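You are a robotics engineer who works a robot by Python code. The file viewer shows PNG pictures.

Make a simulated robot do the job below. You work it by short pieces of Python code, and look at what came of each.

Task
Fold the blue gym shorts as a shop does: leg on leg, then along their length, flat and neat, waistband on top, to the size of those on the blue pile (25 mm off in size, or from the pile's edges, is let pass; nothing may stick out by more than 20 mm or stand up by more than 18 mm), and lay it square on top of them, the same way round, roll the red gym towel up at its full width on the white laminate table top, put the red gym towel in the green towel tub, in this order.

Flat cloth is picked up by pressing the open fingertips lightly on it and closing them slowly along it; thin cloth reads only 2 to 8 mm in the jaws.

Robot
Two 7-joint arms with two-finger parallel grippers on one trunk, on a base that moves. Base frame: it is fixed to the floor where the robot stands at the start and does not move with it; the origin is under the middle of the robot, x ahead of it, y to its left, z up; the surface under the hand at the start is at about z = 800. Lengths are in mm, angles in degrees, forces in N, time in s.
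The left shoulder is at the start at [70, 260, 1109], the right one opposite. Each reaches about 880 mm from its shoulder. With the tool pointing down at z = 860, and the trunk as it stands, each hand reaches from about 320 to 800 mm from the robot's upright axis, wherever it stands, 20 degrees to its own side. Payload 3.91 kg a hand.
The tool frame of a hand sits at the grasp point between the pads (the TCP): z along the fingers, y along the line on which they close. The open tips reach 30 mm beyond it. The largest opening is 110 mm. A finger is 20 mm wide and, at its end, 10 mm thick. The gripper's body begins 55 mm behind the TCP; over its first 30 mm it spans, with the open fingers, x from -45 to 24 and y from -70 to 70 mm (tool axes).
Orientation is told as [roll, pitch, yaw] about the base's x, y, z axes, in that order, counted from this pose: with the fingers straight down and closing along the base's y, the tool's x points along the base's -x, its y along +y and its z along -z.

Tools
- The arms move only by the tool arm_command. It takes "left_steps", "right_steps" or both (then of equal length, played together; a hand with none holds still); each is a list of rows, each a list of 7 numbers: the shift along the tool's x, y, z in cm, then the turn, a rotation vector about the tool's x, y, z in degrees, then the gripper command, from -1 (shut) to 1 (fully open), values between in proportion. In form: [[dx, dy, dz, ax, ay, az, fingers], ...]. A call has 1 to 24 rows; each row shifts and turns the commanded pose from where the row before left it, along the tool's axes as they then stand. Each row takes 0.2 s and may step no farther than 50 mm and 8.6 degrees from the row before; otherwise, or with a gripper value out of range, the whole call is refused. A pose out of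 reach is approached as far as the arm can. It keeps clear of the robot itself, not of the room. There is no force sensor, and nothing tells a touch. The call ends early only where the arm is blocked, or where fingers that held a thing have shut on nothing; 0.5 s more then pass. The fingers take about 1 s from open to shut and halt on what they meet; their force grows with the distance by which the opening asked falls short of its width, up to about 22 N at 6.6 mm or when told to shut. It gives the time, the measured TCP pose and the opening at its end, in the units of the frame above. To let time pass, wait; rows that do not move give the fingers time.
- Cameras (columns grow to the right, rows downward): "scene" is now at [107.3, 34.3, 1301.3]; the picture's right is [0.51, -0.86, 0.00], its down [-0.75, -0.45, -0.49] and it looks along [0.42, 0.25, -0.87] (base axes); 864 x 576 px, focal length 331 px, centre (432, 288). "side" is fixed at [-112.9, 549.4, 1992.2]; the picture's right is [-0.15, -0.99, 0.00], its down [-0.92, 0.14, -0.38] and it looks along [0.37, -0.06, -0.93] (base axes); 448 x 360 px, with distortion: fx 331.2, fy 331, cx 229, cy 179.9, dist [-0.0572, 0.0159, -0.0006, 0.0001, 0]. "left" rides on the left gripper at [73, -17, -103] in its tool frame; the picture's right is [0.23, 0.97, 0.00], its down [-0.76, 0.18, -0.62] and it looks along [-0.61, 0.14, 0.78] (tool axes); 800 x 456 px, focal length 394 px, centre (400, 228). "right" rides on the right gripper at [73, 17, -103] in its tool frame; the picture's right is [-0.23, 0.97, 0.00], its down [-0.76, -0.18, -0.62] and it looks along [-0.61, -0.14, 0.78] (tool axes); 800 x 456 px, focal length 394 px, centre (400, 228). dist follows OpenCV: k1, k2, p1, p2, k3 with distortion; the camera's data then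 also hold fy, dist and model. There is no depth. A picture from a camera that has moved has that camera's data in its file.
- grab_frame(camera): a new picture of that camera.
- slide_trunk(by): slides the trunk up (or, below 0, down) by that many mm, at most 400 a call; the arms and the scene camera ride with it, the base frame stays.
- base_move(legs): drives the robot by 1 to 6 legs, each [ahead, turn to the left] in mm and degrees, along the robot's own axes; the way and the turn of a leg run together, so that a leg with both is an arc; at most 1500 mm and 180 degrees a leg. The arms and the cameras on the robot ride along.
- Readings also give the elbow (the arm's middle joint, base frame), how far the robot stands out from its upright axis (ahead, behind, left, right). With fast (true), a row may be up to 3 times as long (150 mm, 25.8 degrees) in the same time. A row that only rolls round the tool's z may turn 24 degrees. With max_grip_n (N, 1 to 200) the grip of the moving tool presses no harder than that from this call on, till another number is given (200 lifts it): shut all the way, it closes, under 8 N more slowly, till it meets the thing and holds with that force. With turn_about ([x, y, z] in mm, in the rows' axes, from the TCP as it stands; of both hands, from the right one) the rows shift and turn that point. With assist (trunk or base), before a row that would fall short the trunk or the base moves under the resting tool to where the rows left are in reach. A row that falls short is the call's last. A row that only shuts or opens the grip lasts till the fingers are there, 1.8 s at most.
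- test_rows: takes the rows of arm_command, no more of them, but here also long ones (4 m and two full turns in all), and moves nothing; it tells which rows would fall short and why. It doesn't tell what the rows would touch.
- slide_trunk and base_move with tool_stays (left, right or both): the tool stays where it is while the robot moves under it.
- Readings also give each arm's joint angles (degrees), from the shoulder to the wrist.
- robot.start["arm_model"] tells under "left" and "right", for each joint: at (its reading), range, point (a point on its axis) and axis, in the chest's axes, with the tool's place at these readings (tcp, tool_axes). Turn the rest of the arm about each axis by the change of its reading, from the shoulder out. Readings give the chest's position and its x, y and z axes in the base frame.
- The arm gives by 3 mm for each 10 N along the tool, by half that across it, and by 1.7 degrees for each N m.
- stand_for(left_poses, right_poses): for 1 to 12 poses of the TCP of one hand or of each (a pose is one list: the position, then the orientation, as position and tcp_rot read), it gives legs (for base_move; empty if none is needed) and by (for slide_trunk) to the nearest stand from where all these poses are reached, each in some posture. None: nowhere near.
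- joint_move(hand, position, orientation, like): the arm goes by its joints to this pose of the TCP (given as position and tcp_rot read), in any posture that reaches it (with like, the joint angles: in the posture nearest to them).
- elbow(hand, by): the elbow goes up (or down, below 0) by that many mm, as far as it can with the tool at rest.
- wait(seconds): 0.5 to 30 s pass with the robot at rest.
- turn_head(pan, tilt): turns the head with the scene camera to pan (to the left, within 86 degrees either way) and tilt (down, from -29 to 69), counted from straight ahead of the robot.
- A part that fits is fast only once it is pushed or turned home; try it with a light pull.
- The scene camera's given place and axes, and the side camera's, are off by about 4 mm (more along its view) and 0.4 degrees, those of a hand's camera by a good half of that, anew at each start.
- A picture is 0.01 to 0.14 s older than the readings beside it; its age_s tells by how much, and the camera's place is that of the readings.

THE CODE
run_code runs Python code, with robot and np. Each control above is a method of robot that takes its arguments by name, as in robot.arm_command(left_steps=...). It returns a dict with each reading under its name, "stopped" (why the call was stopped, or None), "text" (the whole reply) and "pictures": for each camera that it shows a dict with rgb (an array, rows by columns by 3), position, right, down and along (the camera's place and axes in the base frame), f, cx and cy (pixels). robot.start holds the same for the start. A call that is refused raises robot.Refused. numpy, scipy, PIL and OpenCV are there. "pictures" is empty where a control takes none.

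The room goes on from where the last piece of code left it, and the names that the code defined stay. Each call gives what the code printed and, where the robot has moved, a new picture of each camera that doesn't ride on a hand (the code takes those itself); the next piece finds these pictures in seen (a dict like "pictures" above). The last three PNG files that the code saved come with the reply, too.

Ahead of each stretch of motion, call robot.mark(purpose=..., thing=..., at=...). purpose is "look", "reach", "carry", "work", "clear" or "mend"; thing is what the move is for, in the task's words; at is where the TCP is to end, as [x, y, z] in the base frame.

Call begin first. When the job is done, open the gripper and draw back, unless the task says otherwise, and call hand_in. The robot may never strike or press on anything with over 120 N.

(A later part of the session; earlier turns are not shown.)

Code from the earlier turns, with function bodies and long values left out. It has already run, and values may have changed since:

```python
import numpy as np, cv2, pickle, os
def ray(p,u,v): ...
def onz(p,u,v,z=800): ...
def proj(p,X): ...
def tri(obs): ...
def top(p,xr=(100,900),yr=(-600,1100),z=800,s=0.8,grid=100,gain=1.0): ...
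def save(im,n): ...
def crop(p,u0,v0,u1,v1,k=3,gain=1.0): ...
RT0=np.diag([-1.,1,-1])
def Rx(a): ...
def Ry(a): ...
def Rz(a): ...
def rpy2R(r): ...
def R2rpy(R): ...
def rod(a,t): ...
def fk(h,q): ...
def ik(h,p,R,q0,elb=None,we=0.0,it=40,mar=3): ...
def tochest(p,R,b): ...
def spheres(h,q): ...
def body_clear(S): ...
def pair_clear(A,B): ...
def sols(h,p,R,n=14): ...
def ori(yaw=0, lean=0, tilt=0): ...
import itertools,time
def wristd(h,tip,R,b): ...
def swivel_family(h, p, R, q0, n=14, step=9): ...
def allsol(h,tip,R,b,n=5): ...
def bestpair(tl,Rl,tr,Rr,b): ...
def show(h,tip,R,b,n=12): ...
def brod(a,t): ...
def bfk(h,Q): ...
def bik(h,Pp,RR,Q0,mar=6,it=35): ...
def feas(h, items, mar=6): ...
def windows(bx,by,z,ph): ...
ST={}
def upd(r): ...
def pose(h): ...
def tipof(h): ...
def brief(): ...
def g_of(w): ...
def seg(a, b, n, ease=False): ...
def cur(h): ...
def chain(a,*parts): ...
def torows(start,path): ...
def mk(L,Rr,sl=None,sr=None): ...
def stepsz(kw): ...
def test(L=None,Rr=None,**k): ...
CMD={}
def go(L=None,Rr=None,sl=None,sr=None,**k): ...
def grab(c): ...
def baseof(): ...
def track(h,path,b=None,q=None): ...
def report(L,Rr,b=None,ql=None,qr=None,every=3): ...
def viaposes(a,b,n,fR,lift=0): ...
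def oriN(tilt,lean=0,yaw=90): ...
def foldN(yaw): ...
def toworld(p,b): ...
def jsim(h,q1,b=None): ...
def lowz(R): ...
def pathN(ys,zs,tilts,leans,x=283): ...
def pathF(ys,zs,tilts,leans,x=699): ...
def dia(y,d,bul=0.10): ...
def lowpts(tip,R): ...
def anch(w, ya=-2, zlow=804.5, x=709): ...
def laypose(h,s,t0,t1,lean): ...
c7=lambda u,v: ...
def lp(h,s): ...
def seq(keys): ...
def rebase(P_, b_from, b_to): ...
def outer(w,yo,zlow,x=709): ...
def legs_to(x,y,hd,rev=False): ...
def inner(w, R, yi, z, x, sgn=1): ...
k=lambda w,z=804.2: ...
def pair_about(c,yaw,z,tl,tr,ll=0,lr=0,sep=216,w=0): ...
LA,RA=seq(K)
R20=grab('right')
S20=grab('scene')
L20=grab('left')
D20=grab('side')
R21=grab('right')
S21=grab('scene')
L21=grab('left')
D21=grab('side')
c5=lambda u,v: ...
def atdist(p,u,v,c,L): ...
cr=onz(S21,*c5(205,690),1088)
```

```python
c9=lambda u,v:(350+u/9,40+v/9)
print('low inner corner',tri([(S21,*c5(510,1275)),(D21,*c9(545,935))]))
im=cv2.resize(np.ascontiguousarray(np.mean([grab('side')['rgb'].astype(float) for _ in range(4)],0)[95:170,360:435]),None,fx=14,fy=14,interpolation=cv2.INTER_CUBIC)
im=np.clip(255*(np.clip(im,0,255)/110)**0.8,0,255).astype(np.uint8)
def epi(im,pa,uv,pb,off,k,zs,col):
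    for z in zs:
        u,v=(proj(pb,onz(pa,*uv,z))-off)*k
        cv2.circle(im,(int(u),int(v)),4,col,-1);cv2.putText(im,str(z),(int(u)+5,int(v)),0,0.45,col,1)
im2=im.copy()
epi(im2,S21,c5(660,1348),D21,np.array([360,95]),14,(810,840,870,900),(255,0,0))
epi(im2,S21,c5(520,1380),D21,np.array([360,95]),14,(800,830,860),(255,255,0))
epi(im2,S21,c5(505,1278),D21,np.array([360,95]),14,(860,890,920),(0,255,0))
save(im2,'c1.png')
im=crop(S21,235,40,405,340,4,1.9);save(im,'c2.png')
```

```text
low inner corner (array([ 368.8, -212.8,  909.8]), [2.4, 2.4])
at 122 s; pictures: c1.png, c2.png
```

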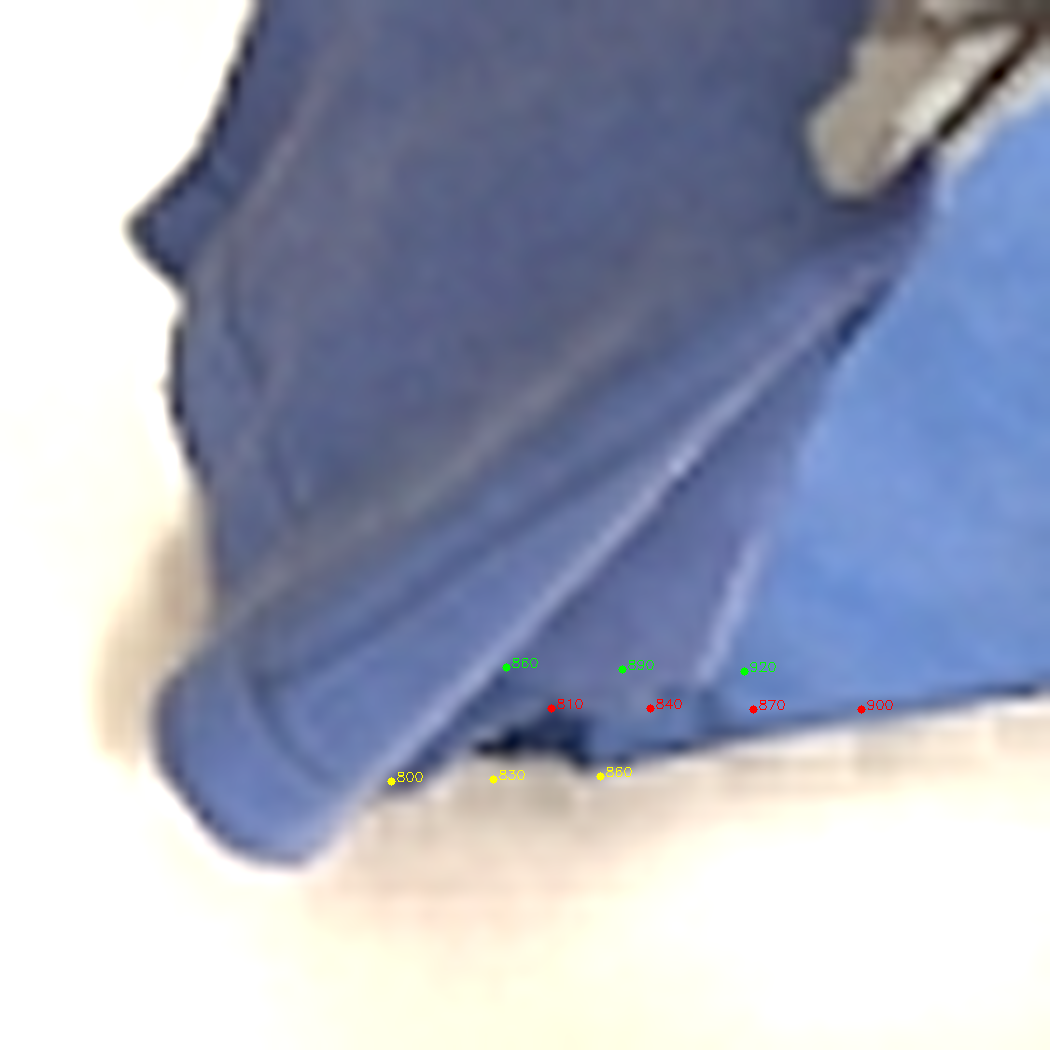

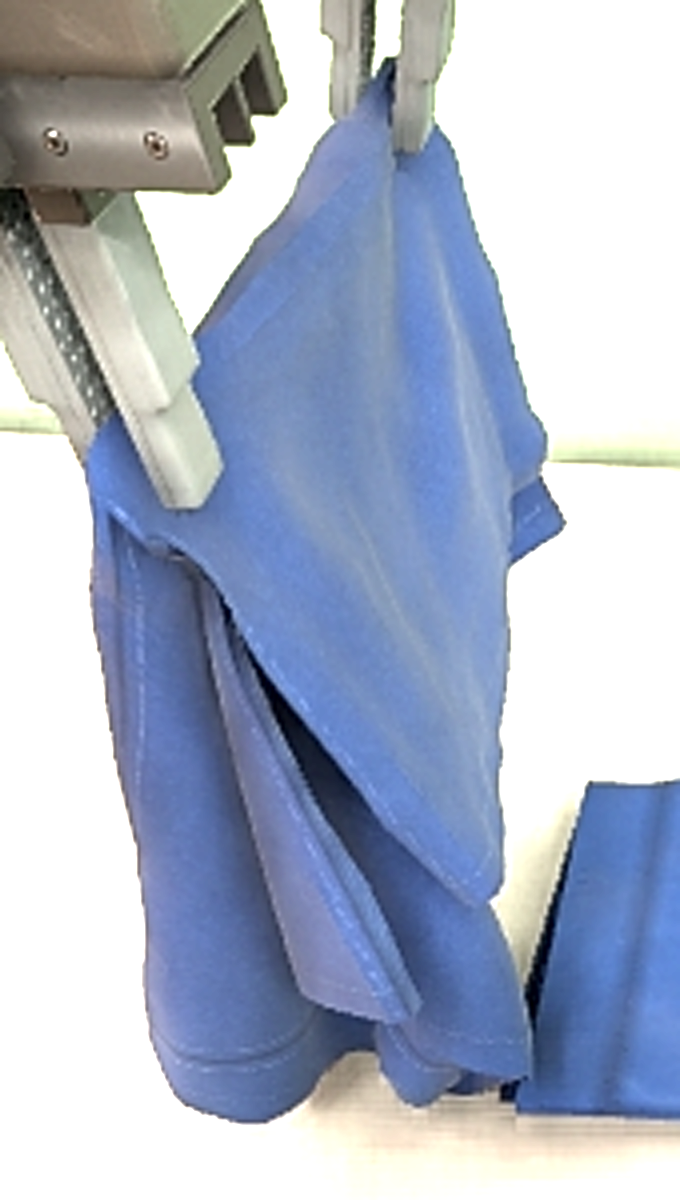

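```python
robot.mark(purpose="mend",thing="blue gym shorts",at=[390,-178,1122])
a=CMD['left']
LA=[a]*3+seg(a,(a[0]+[-18,0,-1],a[1],0),9)
r=go(LA,None,a,max_grip_n=3)
R22=grab('right');S22=grab('scene');L22=grab('left');D22=grab('side')
save(np.hstack([crop(S21,225,40,395,340,4,1.9),crop(S22,225,40,395,340,4,1.9)]),'c1.png')
save(np.hstack([crop(D21,350,40,448,170,7,2.2),crop(D22,350,40,448,170,7,2.2)]),'c2.png')
save(np.hstack([crop(L21,250,0,550,260,2.3,1.8),crop(L22,250,0,550,260,2.3,1.8)]),'c3.png')
```

```text
left tip - aim [ 2.4 -0.7  0.7]
t 124.9 stopped None base [3.4, -404.4, 27.6] chest z 1108.9
  left tip [ 400.4 -178.7 1091.7] rot [0.1, 0.5, 179.9] w 6.7 q [139.7, 1.4, -108.9, 92.5, -69.6, 48.5, -25.9]
  right tip [ 629.5 -178.1 1092.1] rot [-20.5, 6.9, 177.6] w 10.9 q [132.8, 8.9, -127.2, 72.5, -49.7, 40.1, 13.1]
at 126 s; pictures: scene, side, c1.png, c2.png, c3.png
```

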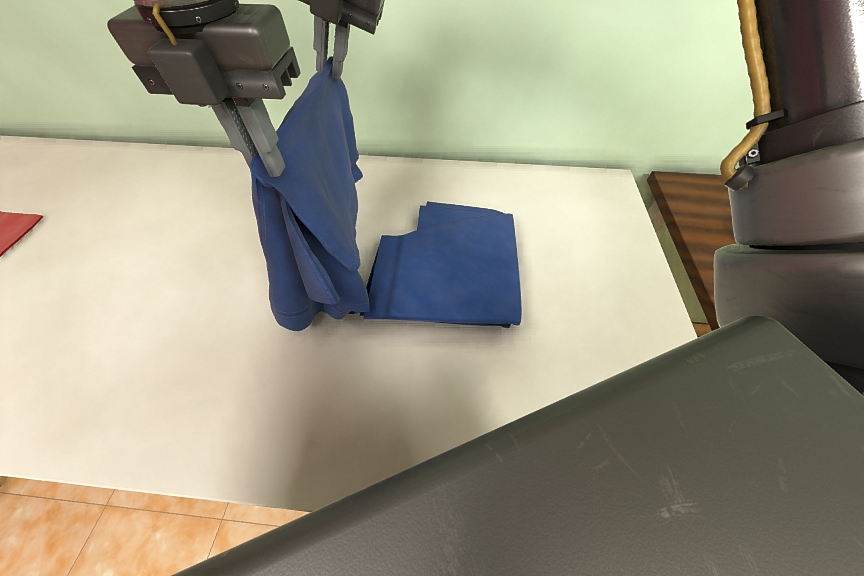

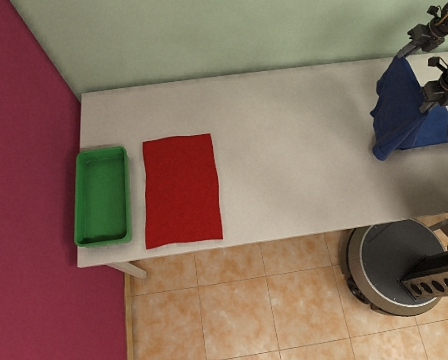

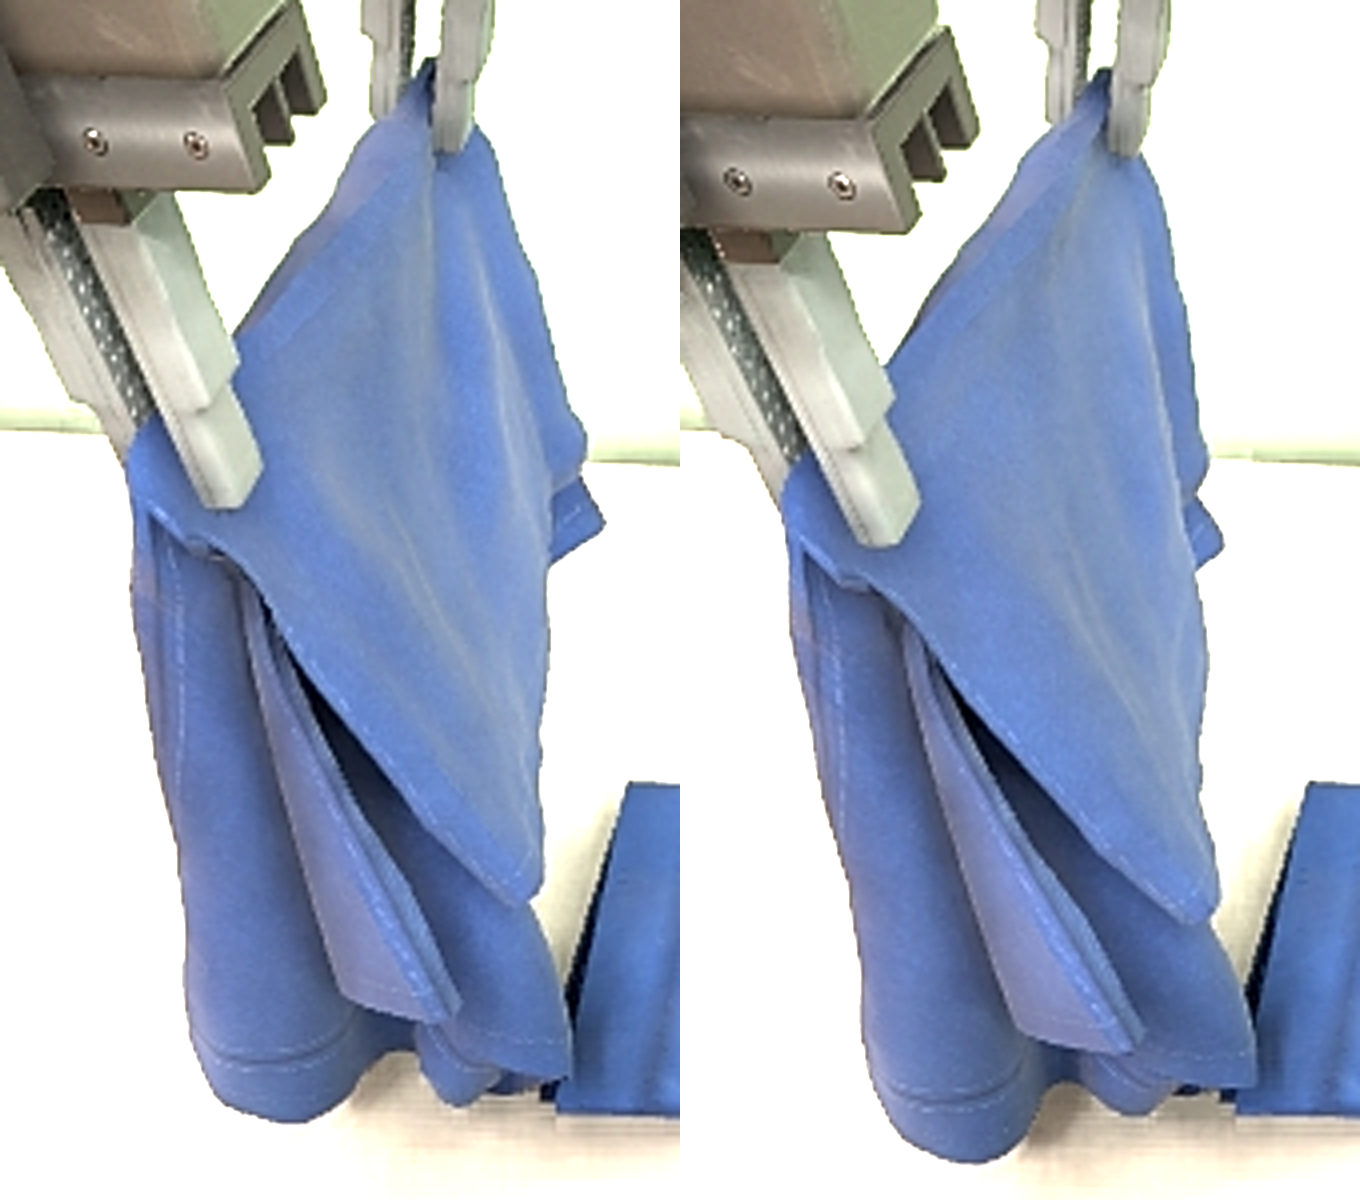

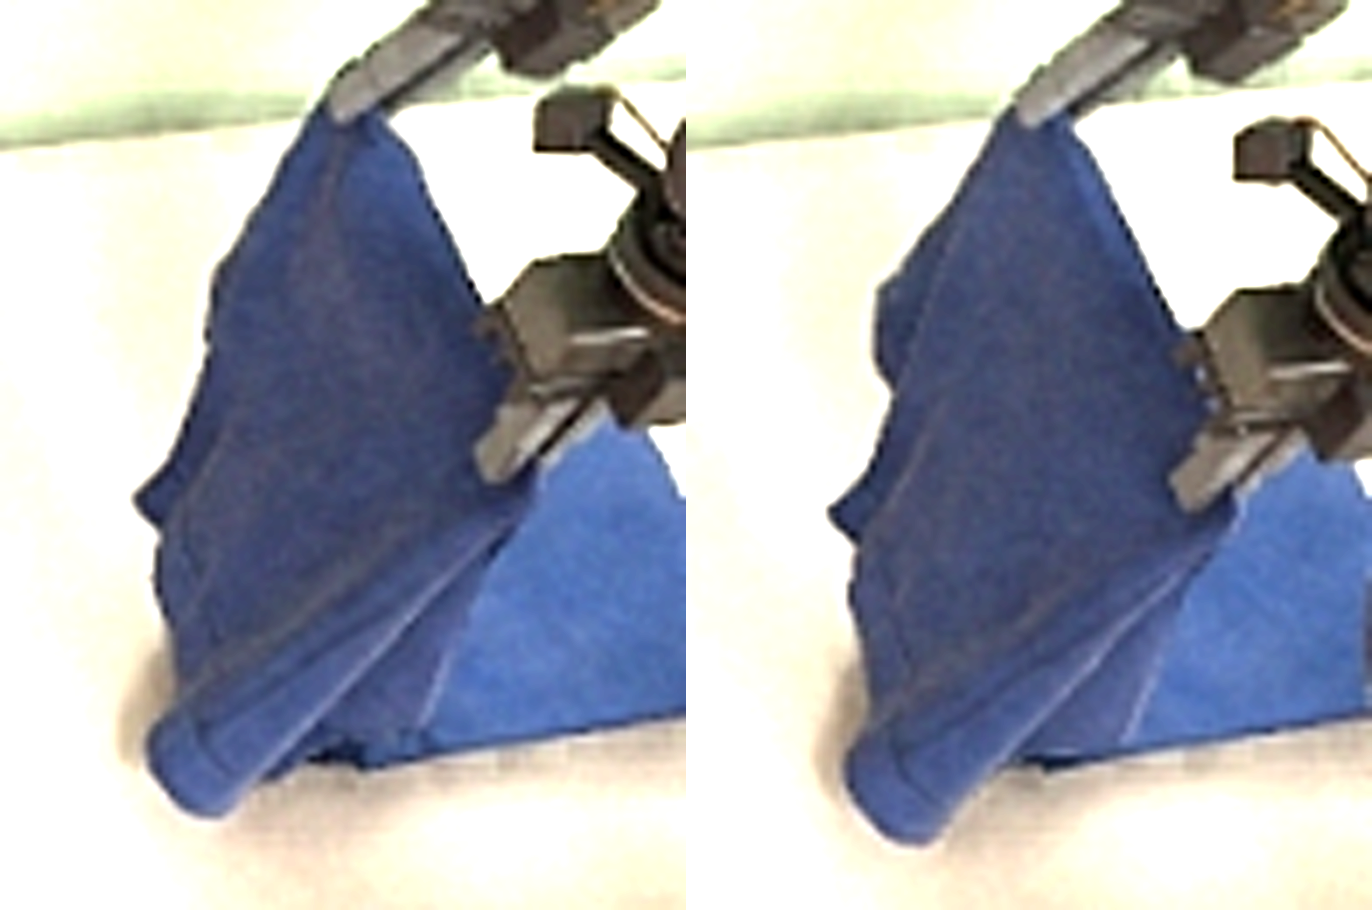

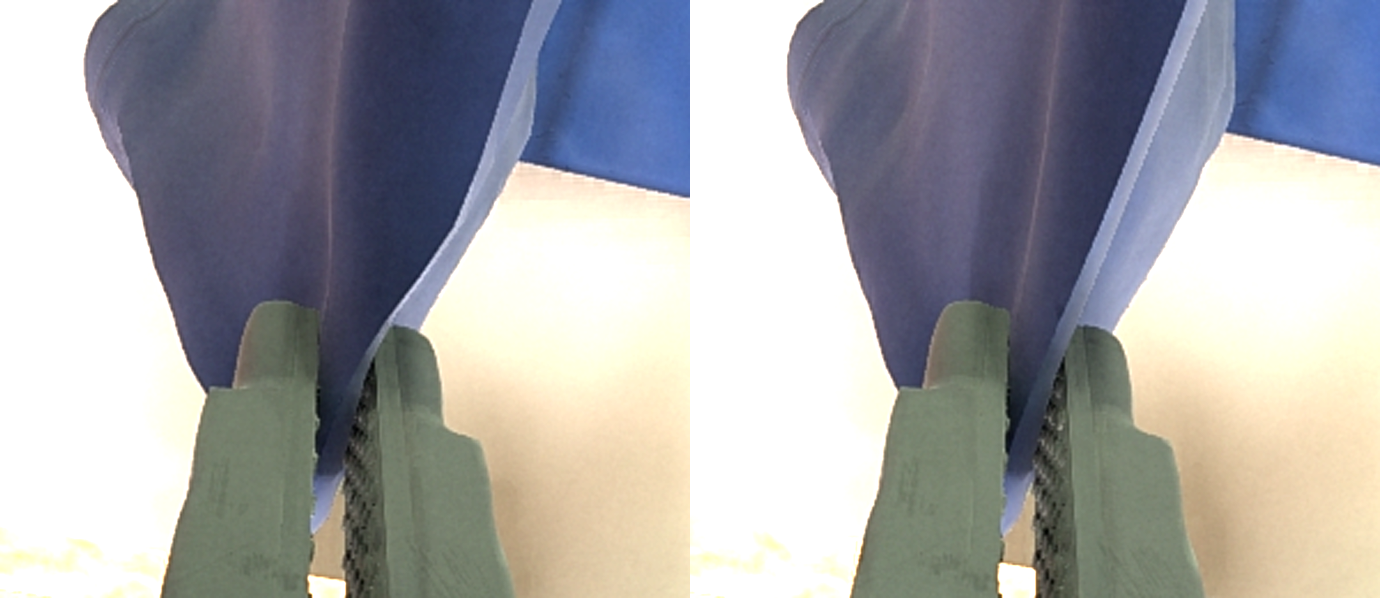

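```python
def oriH(down,splay=0):  # yaw 90, fingers to +x, 'down' degrees under the horizontal; splay>0: fingers turn to +y
    return Rz(splay)@Ry(-(90-down))@Rz(90)@RT0
HD=np.arange(-20,21,5)
for bx in(-370,-430):
  for zt in (1109,1030):
    ph=[('L start','left',(110,-400,1090),ori(90)),('R start','right',(110,-616,1090),ori(90)),
        ('L end','left',(315,-400,840),ori(90,15)),('R end','right',(315,-616,840),ori(90,15))]
    for d in(10,30):
        ph+=[('L wb%d'%d,'left',(110,-390,803),oriH(d,-10)),('R wb%d'%d,'right',(110,-550,803),oriH(d,10)),
             ('L pre%d'%d,'left',(60,-382,803+50*np.tan(np.radians(d))),oriH(d,-10))]
    windows(bx,-490,zt,ph)
```

```text
base -370 -490 1109                  |    
L start                      #######.. (np.int64(-20), np.int64(10))
R start                      .######## (np.int64(-15), np.int64(20))
L end                        #######.. (np.int64(-20), np.int64(10))
R end                        ..####### (np.int64(-10), np.int64(20))
L wb10                       ......### (np.int64(10), np.int64(20))
R wb10                       #######.. (np.int64(-20), np.int64(10))
L pre10                      ......... 
L wb30                       ....##### (np.int64(0), np.int64(20))
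R wb30                       ######... (np.int64(-20), np.int64(5))
L pre30                      .......## (np.int64(15), np.int64(20))
base -370 -490 1030                  |    
L start                      ######... (np.int64(-20), np.int64(5))
R start                      ..####### (np.int64(-10), np.int64(20))
L end                        #######.. (np.int64(-20), np.int64(10))
R end                        ..####### (np.int64(-10), np.int64(20))
L wb10                       ......### (np.int64(10), np.int64(20))
R wb10                       ###...... (np.int64(-20), np.int64(-10))
L pre10                      ........# (np.int64(20), np.int64(20))
L wb30                       ........# (np.int64(20), np.int64(20))
R wb30                       ...#..... (np.int64(-5), np.int64(-5))
L pre30                      ......... 
base -430 -490 1109                  |    
L start                      ######... (np.int64(-20), np.int64(5))
R start                      ..####### (np.int64(-10), np.int64(20))
L end                        ######... (np.int64(-20), np.int64(5))
R end                        ...###### (np.int64(-5), np.int64(20))
L wb10                       ....####. (np.int64(0), np.int64(15))
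R wb10                       ######### (np.int64(-20), np.int64(20))
L pre10                      ......### (np.int64(10), np.int64(20))
L wb30                       .....#### (np.int64(5), np.int64(20))
R wb30                       ########. (np.int64(-20), np.int64(15))
L pre30                      .....#### (np.int64(5), np.int64(20))
base -430 -490 1030                  |    
L start                      #####.... (np.int64(-20), np.int64(0))
R start                      ....##### (np.int64(0), np.int64(20))
L end                        ######... (np.int64(-20), np.int64(5))
R end                        ...###### (np.int64(-5), np.int64(20))
L wb10                       ...#..### (np.int64(-5), np.int64(20))
R wb10                       ######... (np.int64(-20), np.int64(5))
L pre10                      ......### (np.int64(10), np.int64(20))
L wb30                       .....#### (np.int64(5), np.int64(20))
R wb30                       ####..... (np.int64(-20), np.int64(-5))
L pre30                      .......## (np.int64(15), np.int64(20))
at 126 s; pictures: none, as the robot has not moved
```

```python
SEEDS=np.array([[110,0,-110,100,-50,20,0],[90,50,-90,90,-50,0,0],[60,20,-40,60,-50,-40,0],[150,5,-110,110,-30,50,0],[40,30,-60,100,20,-50,0],[60,40,-90,110,0,-60,0],[20,10,-20,90,30,-20,0]],float)
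HD=np.arange(-20,21,5)
for bx,by in((-400,-470),(-400,-500),(-460,-490)):
    ph=[]
    for d,sl,sr in((20,-25,5),(35,-25,5),(35,-15,5)):
        ph+=[('L wb%d %d'%(d,sl),'left',(110,-390,803),oriH(d,sl)),('L pre','left',np.array([110,-390,803])-45*oriH(d,sl)[:,2],oriH(d,sl)),
             ('R wb%d %d'%(d,sr),'right',(110,-550,803),oriH(d,sr)),('R pre','right',np.array([110,-550,803])-45*oriH(d,sr)[:,2],oriH(d,sr))]
    windows(bx,by,1109,ph)
HD=np.arange(-10,51,5)
ph=[]
for nm,y,z,t in(('start',-270,1300,0),('mid',-390,1195,0),('far',-505,1095,-15),('back',-380,975,-30),('end',-257,842,-42)):
    ph+=[('L '+nm,'left',(402,y,z),ori(180,20,t)),('R '+nm,'right',(562,y,z),ori(180,0,t))]
for b_ in((3,-404,1250),(3,-404,1350),(-60,-430,1280)):
    windows(*b_,ph)
```

```text
base -400 -470 1109                  |    
L wb20 -25                   ..####### (np.int64(-10), np.int64(20))
L pre                        ....##### (np.int64(0), np.int64(20))
R wb20 5                     ########. (np.int64(-20), np.int64(15))
R pre                        ###...... (np.int64(-20), np.int64(-10))
L wb35 -25                   ...###### (np.int64(-5), np.int64(20))
L pre                        .....#### (np.int64(5), np.int64(20))
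R wb35 5                     #######.. (np.int64(-20), np.int64(10))
R pre                        #####.... (np.int64(-20), np.int64(0))
L wb35 -15                   ...###### (np.int64(-5), np.int64(20))
L pre                        .....#### (np.int64(5), np.int64(20))
R wb35 5                     #######.. (np.int64(-20), np.int64(10))
R pre                        #####.... (np.int64(-20), np.int64(0))
base -400 -500 1109                  |    
L wb20 -25                   ..####### (np.int64(-10), np.int64(20))
L pre                        .....#### (np.int64(5), np.int64(20))
R wb20 5                     #####.... (np.int64(-20), np.int64(0))
R pre                        ###...... (np.int64(-20), np.int64(-10))
L wb35 -25                   ...###### (np.int64(-5), np.int64(20))
L pre                        .....#### (np.int64(5), np.int64(20))
R wb35 5                     ########. (np.int64(-20), np.int64(15))
R pre                        #####.... (np.int64(-20), np.int64(0))
L wb35 -15                   ...###### (np.int64(-5), np.int64(20))
L pre                        .....#### (np.int64(5), np.int64(20))
R wb35 5                     ########. (np.int64(-20), np.int64(15))
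R pre                        #####.... (np.int64(-20), np.int64(0))
base -460 -490 1109                  |    
L wb20 -25                   ######### (np.int64(-20), np.int64(20))
L pre                        ..####### (np.int64(-10), np.int64(20))
R wb20 5                     ######### (np.int64(-20), np.int64(20))
R pre                        ######... (np.int64(-20), np.int64(5))
L wb35 -25                   ######### (np.int64(-20), np.int64(20))
L pre                        ...###### (np.int64(-5), np.int64(20))
R wb35 5                     ######### (np.int64(-20), np.int64(20))
R pre                        #######.. (np.int64(-20), np.int64(10))
L wb35 -15                   #.####### (np.int64(-20), np.int64(20))
L pre                        ...###### (np.int64(-5), np.int64(20))
R wb35 5                     ######### (np.int64(-20), np.int64(20))
R pre                        #######.. (np.int64(-20), np.int64(10))
base 3 -404 1250                |    |    |
L start                      ##########... (np.int64(-10), np.int64(35))
R start                      .......#####. (np.int64(25), np.int64(45))
L mid                        #####........ (np.int64(-10), np.int64(10))
R mid                        ...#########. (np.int64(5), np.int64(45))
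L far                        ####......... (np.int64(-10), np.int64(5))
R far                        .#########... (np.int64(-5), np.int64(35))
L back                       ...#########. (np.int64(5), np.int64(45))
R back                       ......####### (np.int64(20), np.int64(50))
L end                        ############# (np.int64(-10), np.int64(50))
R end                        ............. 
base 3 -404 1350                |    |    |
L start                      ..#######.... (np.int64(0), np.int64(30))
R start                      ......####### (np.int64(20), np.int64(50))
L mid                        #####........ (np.int64(-10), np.int64(10))
R mid                        ..########### (np.int64(0), np.int64(50))
L far                        ####......... (np.int64(-10), np.int64(5))
R far                        .##########.# (np.int64(-5), np.int64(50))
L back                       ############. (np.int64(-10), np.int64(45))
R back                       ......####### (np.int64(20), np.int64(50))
L end                        ############# (np.int64(-10), np.int64(50))
R end                        ..........### (np.int64(40), np.int64(50))
base -60 -430 1280                |    |    |
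L start                      #########.... (np.int64(-10), np.int64(30))
R start                      ............. 
L mid                        ######....... (np.int64(-10), np.int64(15))
R mid                        ....########. (np.int64(10), np.int64(45))
L far                        ######....... (np.int64(-10), np.int64(15))
R far                        ...#######... (np.int64(5), np.int64(35))
L back                       ###########.. (np.int64(-10), np.int64(40))
R back                       ..........#.. (np.int64(40), np.int64(40))
L end                        ############# (np.int64(-10), np.int64(50))
R end                        ............# (np.int64(50), np.int64(50))
at 126 s; pictures: none, as the robot has not moved
```

```python
robot.mark(purpose="mend",thing="blue gym shorts",at=[440,-70,1190])
cw=np.array([3.4,-404.4])+Rz(27.6)[:2,:2]@np.array([555,-15])
K=[((514.5,-178,180,1092,0,20,0,8,235),0),((518,-176,179,1105,0,19,0,8,216),2),((515,-170,165,1150,0,15,0,6,216),4),((cw[0],cw[1],117.6,1160,0,0,0,0,216),8)]
LA,RA=seq(K)
report(LA,RA,every=4);t=test(LA,RA)
assert 'every row' in t['text']
r=go(LA,RA,CMD['left'],CMD['right'],max_grip_n=200)
S23=grab('scene');D23=grab('side')
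save(crop(S23,150,0,560,400,3,1.7),'c1.png');save(crop(D23,330,30,448,170,7,2.2),'c2.png')
```

```text
0 [144, 0, -115, 92, -63, 53, -25] 0 [132, 9, -124, 71, -56, 39, 11] 0 pair 58 body 26 50
4 [149, -2, -123, 85, -61, 61, -44] 0 [136, 4, -127, 64, -63, 46, 15] 0 pair 51 body 24 38
8 [149, -2, -130, 80, -63, 65, -75] 0 [141, -1, -135, 63, -69, 57, 30] 0 pair 57 body 24 26
12 [146, -5, -137, 68, -69, 70, -112] 0 [144, -4, -139, 65, -73, 67, 48] 0 pair 65 body 17 21
13 [145, -7, -140, 64, -71, 72, -123] 0 [145, -3, -139, 66, -73, 69, 54] 0 pair 67 body 13 22
left_steps 14 max mm 13.9 max deg 5.9
right_steps 14 max mm 12.4 max deg 6.2
every row is in reach
left tip - aim [-0.4 -0.4 -0.3]
right tip - aim [ 0.8 -0.9  0.1]
t 130.0 stopped None base [3.4, -404.4, 27.6] chest z 1108.8
  left tip [ 451.8  -65.2 1159.7] rot [-0.2, -0.1, 117.6] w 6.6 q [148.6, -6.3, -146.0, 71.1, -49.4, 73.3, -105.6]
  right tip [ 553.1 -257.2 1160.1] rot [-0.2, -0.1, 117.7] w 11.0 q [144.7, -3.1, -139.2, 66.4, -72.8, 68.8, 54.5]
at 130 s; pictures: scene, side, c1.png, c2.png
```

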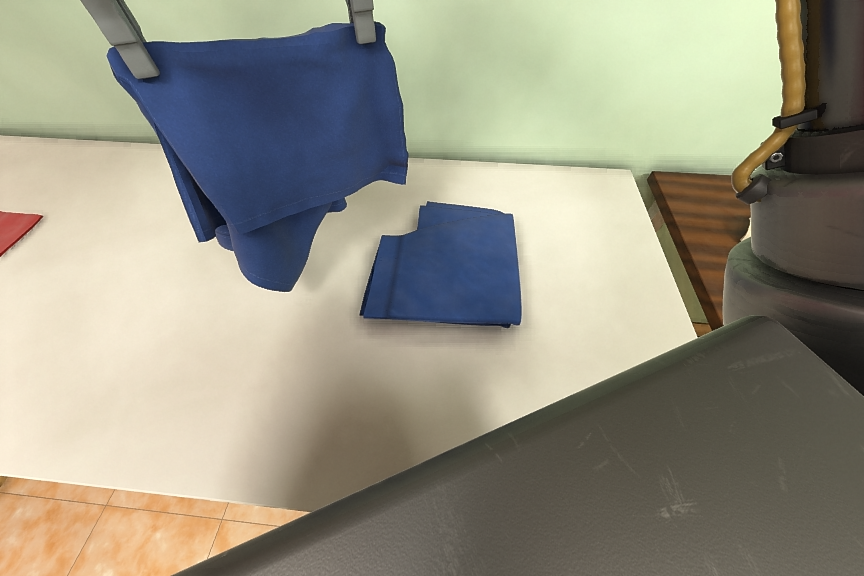

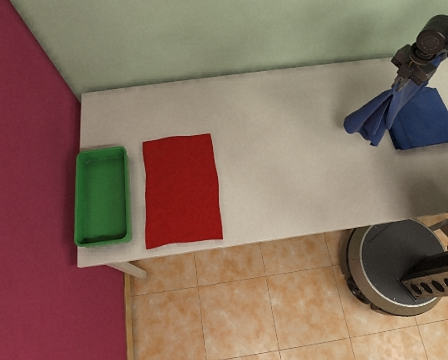

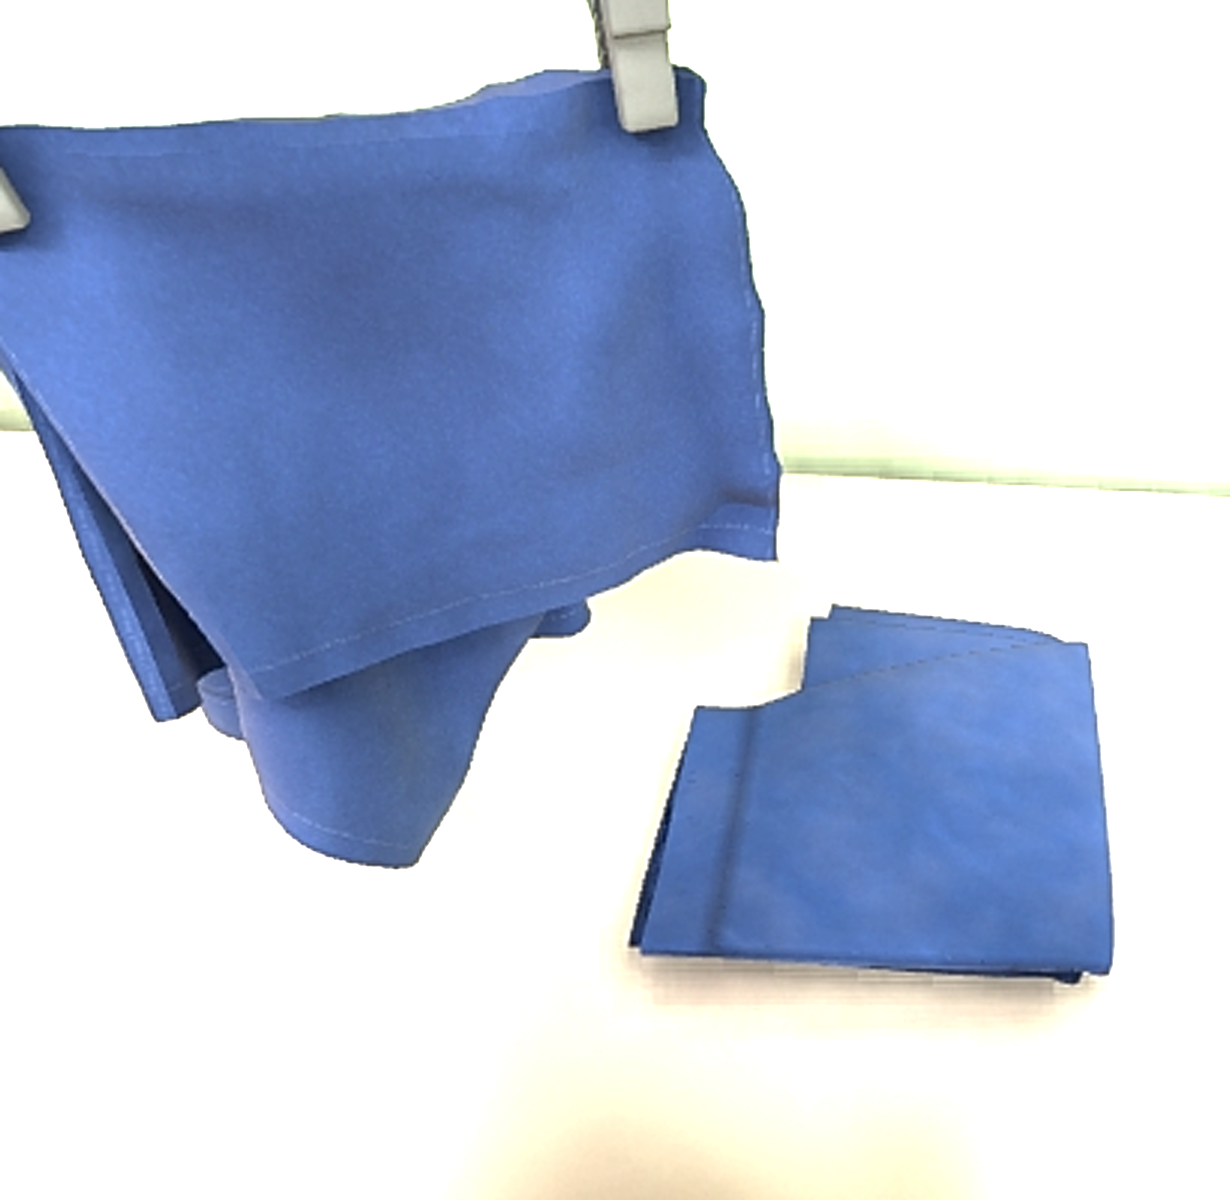

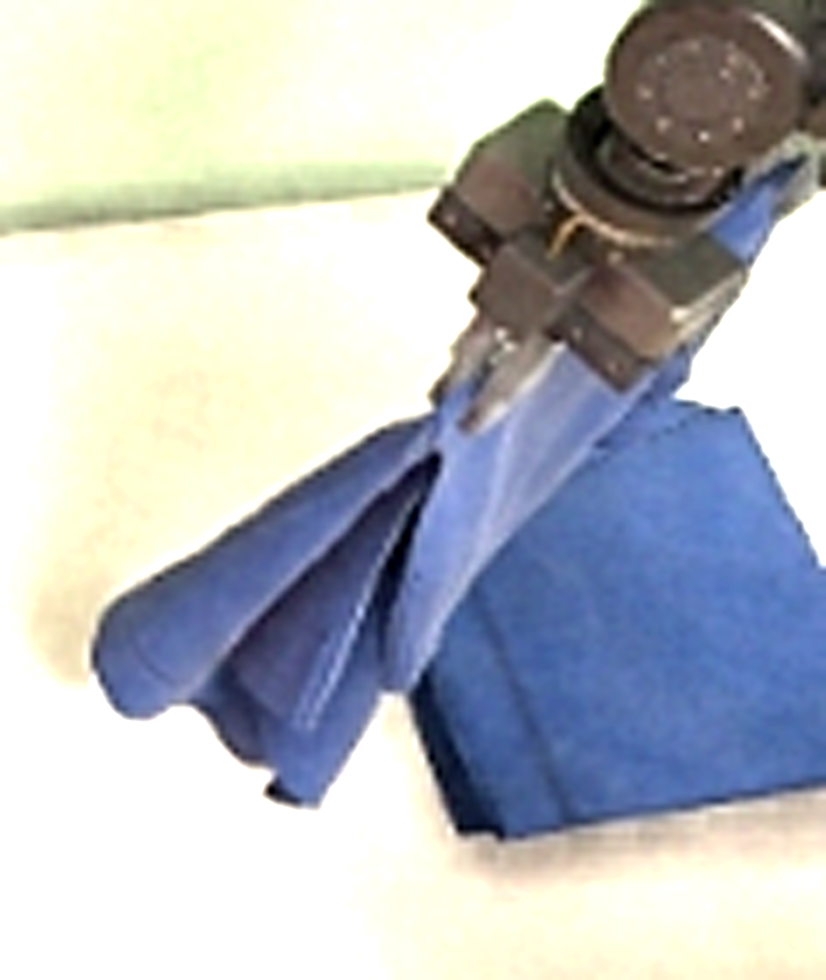

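```python
print('right hem corner',tri([(S23,150+415/3,865/3),(D23,330+316/7,30+805/7)]))
print('wb loop',tri([(S23,150+225/3,738/3),(D23,330+130/7,30+716/7)]))
HD=np.arange(-60,11,5)
ph=[]
for nm,y,z,t in(('start',-270,1300,0),('mid',-390,1195,0),('far',-505,1095,0),('far-25',-505,1095,-25),('back',-380,975,-30),('end',-257,842,-42)):
    ph+=[('R '+nm,'right',(408,y,z),ori(180,25,t)),('L '+nm,'left',(562,y,z),ori(180,0,t))]
for b_ in((-40,-200,1250),(-40,-100,1250),(-80,-280,1250),(-40,-200,1350)):
    windows(*b_,ph)
```

```text
right hem corner (array([ 407.9, -107.1,  856.4]), [2.3, 2.3])
wb loop (array([455.6,   2.2, 897.9]), [1.3, 1.3])
base -40 -200 1250                |    |    |  
R start                      ........####### (np.int64(-20), np.int64(10))
L start                      ............... 
R mid                        ....#########.. (np.int64(-40), np.int64(0))
L mid                        .#######....... (np.int64(-55), np.int64(-25))
R far                        .###########... (np.int64(-55), np.int64(-5))
L far                        ######......... (np.int64(-60), np.int64(-35))
R far-25                     ....#######.... (np.int64(-40), np.int64(-10))
L far-25                     ##########..... (np.int64(-60), np.int64(-15))
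R back                       ..........####. (np.int64(-10), np.int64(5))
L back                       #############.. (np.int64(-60), np.int64(0))
R end                        ............... 
L end                        ############### (np.int64(-60), np.int64(10))
base -40 -100 1250                |    |    |  
R start                      .....########## (np.int64(-35), np.int64(10))
L start                      ............... 
R mid                        ..###########.. (np.int64(-50), np.int64(0))
L mid                        ####........... (np.int64(-60), np.int64(-45))
R far                        #############.. (np.int64(-60), np.int64(0))
L far                        ##............. (np.int64(-60), np.int64(-55))
R far-25                     .###########... (np.int64(-55), np.int64(-5))
L far-25                     #######........ (np.int64(-60), np.int64(-30))
R back                       ......######... (np.int64(-30), np.int64(-5))
L back                       ###########.... (np.int64(-60), np.int64(-10))
R end                        ............... 
L end                        ##############. (np.int64(-60), np.int64(5))
base -80 -280 1250                |    |    |  
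R start                      ...........#### (np.int64(-5), np.int64(10))
L start                      ............... 
R mid                        .......######## (np.int64(-25), np.int64(10))
L mid                        ...#####....... (np.int64(-45), np.int64(-25))
R far                        ...##########.. (np.int64(-45), np.int64(0))
L far                        #######........ (np.int64(-60), np.int64(-30))
R far-25                     .......#######. (np.int64(-25), np.int64(5))
L far-25                     ###########.... (np.int64(-60), np.int64(-10))
R back                       .............## (np.int64(5), np.int64(10))
L back                       ##############. (np.int64(-60), np.int64(5))
R end                        ............... 
L end                        ############### (np.int64(-60), np.int64(10))
base -40 -200 1350                |    |    |  
R start                      ........####### (np.int64(-20), np.int64(10))
L start                      ...#######..... (np.int64(-45), np.int64(-15))
R mid                        ...#########... (np.int64(-45), np.int64(-5))
L mid                        #########...... (np.int64(-60), np.int64(-20))
R far                        .###########... (np.int64(-55), np.int64(-5))
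L far                        ######......... (np.int64(-60), np.int64(-35))
R far-25                     ....########... (np.int64(-40), np.int64(-5))
L far-25                     ##########..... (np.int64(-60), np.int64(-15))
R back                       ............#.. (np.int64(0), np.int64(0))
L back                       #############.. (np.int64(-60), np.int64(0))
R end                        ............... 
L end                        ##############. (np.int64(-60), np.int64(5))
at 130 s; pictures: none, as the robot has not moved
```

```python
SEEDS=np.array([[110,0,-110,100,-50,20,0],[90,50,-90,90,-50,0,0],[150,5,-110,110,-30,50,0],[60,20,-40,60,-50,-40,0]],float)
def anyok(h,bs,ok,x,y,z,lean,tilts):
    res=np.zeros(len(bs),bool)
    for t in tilts:
        idx=[i for i in np.where(ok&~res)[0] if wristd(h,(x,y,z),ori(180,lean,t),bs[i])<680]
        if idx: res[idx]=feas(h,[((x,y,z),ori(180,lean,t),bs[i]) for i in idx],mar=5)
    return res
def p3ok(h,bs,x,lean,ok=None):
    ok=np.ones(len(bs),bool) if ok is None else ok.copy()
    ok=anyok(h,bs,ok,x,-257,842,lean,(-30,-45))
    ok=anyok(h,bs,ok,x,-505,1095,lean,(0,-25,25,-50,50))
    ok=anyok(h,bs,ok,x,-270,1300,lean,(0,-25,25,-50,50))
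    return ok
t0=time.time()
bs=[(bx,by,hd,z) for bx in(10,-70,-150) for by in range(-420,101,75) for hd in range(-50,51,10) for z in(1200,1300)]
for near,far in(('right','left'),('left','right')):
    F={l:p3ok(far,bs,562,l) for l in(-8,10,25)}
    anyF=F[-8]|F[10]|F[25]
    N={l:p3ok(near,bs,405,l,anyF) for l in(0,15,30,45)}
    for ln,lf in((0,-8),(15,-8),(15,10),(30,10),(30,25),(45,25)):
        f=[bs[i] for i in np.where(N[ln]&F[lf])[0]]
        print(near,ln,lf,len(f),f[:14])
print(time.time()-t0)
```

```text
right 0 -8 0 []
right 15 -8 0 []
right 15 10 2 [(10, 30, -30, 1200), (10, 30, -30, 1300)]
right 30 10 3 [(10, 30, -40, 1300), (10, 30, -30, 1300), (-70, 30, -40, 1300)]
right 30 25 5 [(10, 30, -40, 1300), (10, 30, -30, 1300), (-70, 30, -40, 1300), (-70, 30, -30, 1200), (-70, 30, -30, 1300)]
right 45 25 28 [(10, -120, -20, 1300), (10, -45, -40, 1200), (10, -45, -40, 1300), (10, -45, -30, 1300), (10, -45, -20, 1300), (10, 30, -50, 1200), (10, 30, -50, 1300), (10, 30, -40, 1200), (10, 30, -40, 1300), (10, 30, -30, 1200), (10, 30, -30, 1300), (-70, -120, -20, 1200), (-70, -120, -10, 1300), (-70, -45, -40, 1300)]
left 0 -8 0 []
left 15 -8 1 [(10, -420, 40, 1200)]
left 15 10 2 [(10, -420, 40, 1200), (10, -420, 40, 1300)]
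left 30 10 1 [(10, -420, 40, 1300)]
left 30 25 7 [(-70, -420, 30, 1300), (-70, 30, -30, 1200), (-150, -420, 30, 1200), (-150, -345, 20, 1200), (-150, -270, 10, 1200), (-150, -195, 0, 1200), (-150, -120, -10, 1200)]
left 45 25 2 [(-70, -420, 30, 1300), (-150, -420, 30, 1200)]
12.490288019180298
at 130 s; pictures: none, as the robot has not moved
```

```python
def W(rel,b=None):
    b=b or baseof();p=Rz(b[2])@np.array(rel,float);return p+[b[0],b[1],0]
def WR(R,b=None):
    b=b or baseof();return Rz(b[2])@R
def REL(p,b=None):
    b=b or baseof();return Rz(-b[2])@(np.array(p,float)-[b[0],b[1],0])
def aimR(az,pitch,roll=0):
    # fingers toward azimuth az, 'pitch' above the horizontal (-90 = down); roll 0: camera side beneath / toward the rear when pointing down
    return Rz(az)@Ry(-(90+pitch))@Rz(roll)@RT0
print(aimR(0,45).round(2),aimR(0,-90).round(2))
robot.mark(purpose="mend",thing="blue gym shorts",at=W([480,-330,1150]).tolist())
c=cur('right')
RA=chain(c,((c[0]+[0,0,2],c[1],45),3),((c[0]+W([0,-15,25])-W([0,0,0]),c[1],60),2))
RA+=seg(RA[-1],(W([470,-300,1080]),WR(aimR(60,-45)),70),12,True)
t=test(None,RA);report(None,RA,every=4)
```

```text
[[ 0.71  0.    0.71]
 [ 0.    1.    0.  ]
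 [-0.71  0.    0.71]] [[-1.  0.  0.]
 [ 0.  1.  0.]
 [ 0.  0. -1.]]
right_steps 17 max mm 24.2 max deg 5.5
every row is in reach
0 [149, -6, -146, 71, -49, 73, -106]  [145, -3, -140, 68, -70, 69, 56] 0 pair 69 body 16 22
4 [149, -6, -146, 71, -49, 73, -106]  [145, -6, -145, 59, -82, 75, 41] 5 pair 82 body 16 16
8 [149, -6, -146, 71, -49, 73, -106]  [147, 23, -125, 89, -65, 53, 77] 0 pair 158 body 16 78
12 [149, -6, -146, 71, -49, 73, -106]  [141, 53, -112, 111, -61, 36, 93] 0 pair 266 body 16 136
16 [149, -6, -146, 71, -49, 73, -106]  [132, 73, -102, 122, -59, 29, 97] 0 pair 344 body 16 164
at 131 s; pictures: scene, side
```

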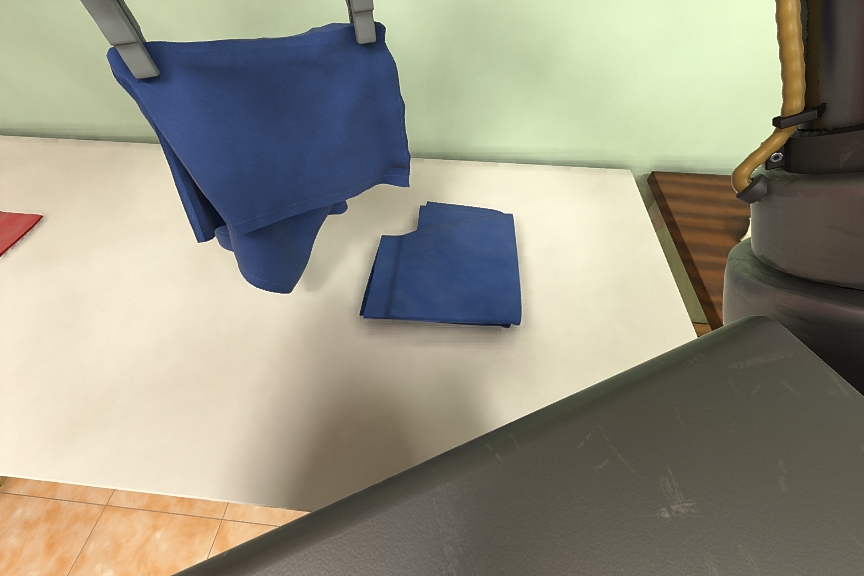

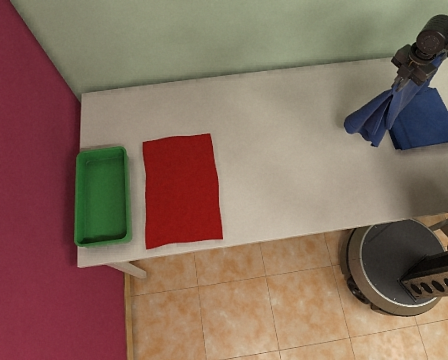

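```python
bU=(3.4,-404.4,27.6,1409)
def P_(rel,R,w=0,b=bU): return (W(rel,b),WR(R,b),w)
az=55;ua=np.array([np.cos(np.radians(az)),np.sin(np.radians(az)),0]);up=np.array([0,0,1.])
loop=np.array([440,-30,1240.])
L0_=P_([555,93,1460],aimR(90,-90));L1_=P_(loop+55*ua+262*up,aimR(270,-90))
R0_=P_([470,-300,1380],aimR(60,-45),70);R1_=P_(loop-70*aimR(az,40)[:,2],aimR(az,40),70)
LA=[P_((1-t)*np.array([555,93,1460.])+t*(loop+55*ua+262*up),aimR(90+180*t,-90)) for t in np.arange(1,25)/24]
RA=seg(R0_,R1_,24)
ql,qr=report(LA,RA,bU,ST['left_joint angles'],[132,73,-102,122,-59,29,97],every=4)
LB=[];RB=[]
for t in np.arange(0,21)/20:
    ph_=np.radians(78-88*t);lp_=loop+np.array([-20*t,-50*t,130*t])
    LB.append(P_(lp_+265*(np.cos(ph_)*ua+np.sin(ph_)*up),aimR(270,-90)));RB.append(P_(lp_,aimR(az,40-95*t)))
print();ql,qr=report(LB,RB,bU,ql,qr,every=4)
lp2=np.array([470,-60,1400.])
RC=chain(RB[-1],(P_(lp_+[10,0,20],aimR(90,-90)),6),(P_(lp2,aimR(180,-90)),8),(P_(lp2,aimR(270,-90)),8))
LC=seg(LB[-1],P_(lp2+[0,130,-130],aimR(-90,-25),100),22)
print();ql,qr=report(LC,RC,bU,ql,qr,every=4)
```

```text
0 [147, -7, -142, 68, -62, 73, -107] 0 [128, 76, -99, 125, -55, 26, 98] 0 pair 343 body 14 166
4 [147, -7, -138, 67, -68, 72, -79] 0 [108, 83, -93, 135, -35, 13, 97] 0 pair 346 body 13 171
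8 [149, -8, -137, 69, -66, 73, -46] 0 [86, 84, -94, 140, -8, 1, 82] 0 pair 325 body 12 172
12 [151, -8, -135, 71, -64, 74, -13] 0 [59, 77, -93, 140, 19, -1, 60] 0 pair 314 body 12 167
16 [153, -9, -134, 72, -63, 74, 20] 0 [37, 64, -87, 135, 34, 8, 43] 0 pair 314 body 11 153
20 [154, -9, -132, 73, -62, 75, 53] 0 [23, 49, -80, 124, 39, 22, 35] 0 pair 326 body 11 129
23 [156, -10, -131, 73, -61, 76, 78] 0 [16, 37, -74, 112, 40, 35, 34] 0 pair 342 body 10 105

0 [155, -9, -131, 74, -60, 76, 79] 0 [22, 32, -72, 115, 35, 25, 32] 0 pair 280 body 11 92
4 [152, -8, -138, 69, -66, 76, 65] 0 [25, 42, -68, 133, 24, -3, 32] 0 pair 275 body 12 114
8 [147, -5, -140, 67, -71, 71, 57] 0 [35, 47, -58, 142, 0, -27, 54] 19 pair 265 body 18 126
12 [142, 1, -136, 70, -71, 63, 58] 0 [108, 49, -118, 142, 0, -30, 97] 44 pair 237 body 30 134
16 [137, 5, -132, 76, -68, 54, 64] 0 [150, 29, -145, 142, -2, -15, 132] 23 pair 215 body 40 94
20 [132, 8, -128, 83, -65, 45, 71] 0 [152, 29, -125, 136, -29, 9, 147] 0 pair 193 body 48 93

0 [131, 10, -126, 86, -63, 43, 73] 0 [148, 30, -117, 131, -37, 17, 140] 0 pair 188 body 54 92
4 [128, 21, -118, 95, -57, 38, 80] 0 [143, 16, -110, 111, -59, 43, 107] 0 pair 165 body 77 62
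8 [122, 31, -110, 103, -52, 32, 83] 0 [146, 8, -117, 103, -59, 50, 61] 0 pair 142 body 99 45
12 [113, 39, -103, 109, -46, 27, 84] 0 [146, 5, -120, 97, -59, 52, 13] 0 pair 145 body 116 38
16 [103, 46, -96, 115, -39, 23, 83] 0 [146, 4, -121, 95, -59, 53, -33] 0 pair 165 body 128 36
20 [91, 51, -90, 119, -30, 20, 80] 0 [146, 4, -121, 95, -59, 53, -78] 0 pair 169 body 135 36
21 [87, 52, -89, 120, -28, 19, 79] 0 [146, 4, -121, 95, -59, 53, -89] 0 pair 170 body 137 36
at 131 s; pictures: none, as the robot has not moved
```

```python
loop=np.array([535,15,1225.])
R0_=P_([560,-280,1370],aimR(60,-45),70);R1_=P_(loop-70*aimR(az,40)[:,2],aimR(az,40),70)
LA=[P_((1-t)*np.array([555,93,1460.])+t*(loop+55*ua+262*up),aimR(90+180*t,-90)) for t in np.arange(1,25)/24]
RA=seg(R0_,R1_,24)
ql,qr=report(LA,RA,bU,ST['left_joint angles'],[132,73,-102,122,-59,29,97],every=4)
LB=[];RB=[]
for t in np.arange(0,21)/20:
    ph_=np.radians(78-88*t);lp_=loop+np.array([-30*t*t,-50*t*t,140*t*t])
    LB.append(P_(lp_+265*(np.cos(ph_)*ua+np.sin(ph_)*up),aimR(270,-90)));RB.append(P_(lp_,aimR(az,40-95*t)))
print();ql,qr=report(LB,RB,bU,ql,qr,every=2)
```

```text
0 [146, -7, -143, 67, -61, 73, -108] 0 [121, 64, -103, 110, -49, 24, 93] 0 pair 307 body 14 153
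4 [144, -10, -142, 60, -73, 75, -88] 0 [102, 69, -94, 120, -31, 11, 92] 0 pair 323 body 8 160
8 [145, -11, -145, 59, -70, 77, -57] 0 [81, 70, -89, 125, -9, 1, 82] 0 pair 308 body 4 160
12 [145, -12, -145, 58, -70, 78, -27] 3 [60, 63, -85, 125, 12, -1, 66] 0 pair 301 body 3 152
16 [146, -11, -145, 61, -62, 78, 11] 8 [43, 52, -80, 119, 27, 7, 52] 0 pair 303 body 4 134
20 [147, -11, -145, 63, -55, 78, 48] 16 [30, 37, -74, 107, 34, 22, 44] 0 pair 316 body 6 105
23 [147, -12, -145, 61, -58, 79, 68] 17 [24, 25, -69, 94, 36, 37, 42] 0 pair 333 body 3 77

0 [148, -10, -145, 64, -49, 78, 76] 17 [29, 20, -68, 94, 32, 29, 40] 0 pair 272 body 7 65
2 [143, -10, -145, 58, -64, 76, 58] 33 [30, 25, -68, 103, 26, 17, 38] 0 pair 266 body 8 77
4 [143, -4, -145, 64, -56, 71, 66] 29 [33, 30, -67, 111, 20, 3, 39] 0 pair 258 body 20 88
6 [140, -3, -145, 61, -61, 70, 59] 34 [37, 33, -66, 118, 12, -10, 43] 0 pair 250 body 23 97
8 [134, -4, -145, 51, -69, 67, 42] 79 [43, 36, -66, 124, 3, -23, 52] 0 pair 249 body 25 104
10 [128, -5, -145, 40, -82, 69, 29] 38 [53, 38, -67, 128, -11, -32, 68] 0 pair 238 body 26 112
12 [125, -5, -145, 37, -82, 67, 26] 34 [68, 39, -70, 130, -30, -36, 91] 0 pair 234 body 30 116
14 [129, 1, -145, 55, -65, 62, 50] 28 [84, 37, -75, 130, -46, -31, 113] 0 pair 230 body 39 115
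16 [125, -1, -145, 48, -73, 61, 40] 39 [99, 34, -81, 128, -55, -20, 127] 0 pair 222 body 38 110
18 [121, -4, -145, 40, -81, 62, 33] 1 [112, 31, -87, 124, -58, -6, 133] 0 pair 210 body 36 102
20 [123, 0, -140, 51, -74, 56, 45] 0 [123, 27, -94, 118, -58, 8, 135] 0 pair 193 body 40 91
at 131 s; pictures: none, as the robot has not moved
```

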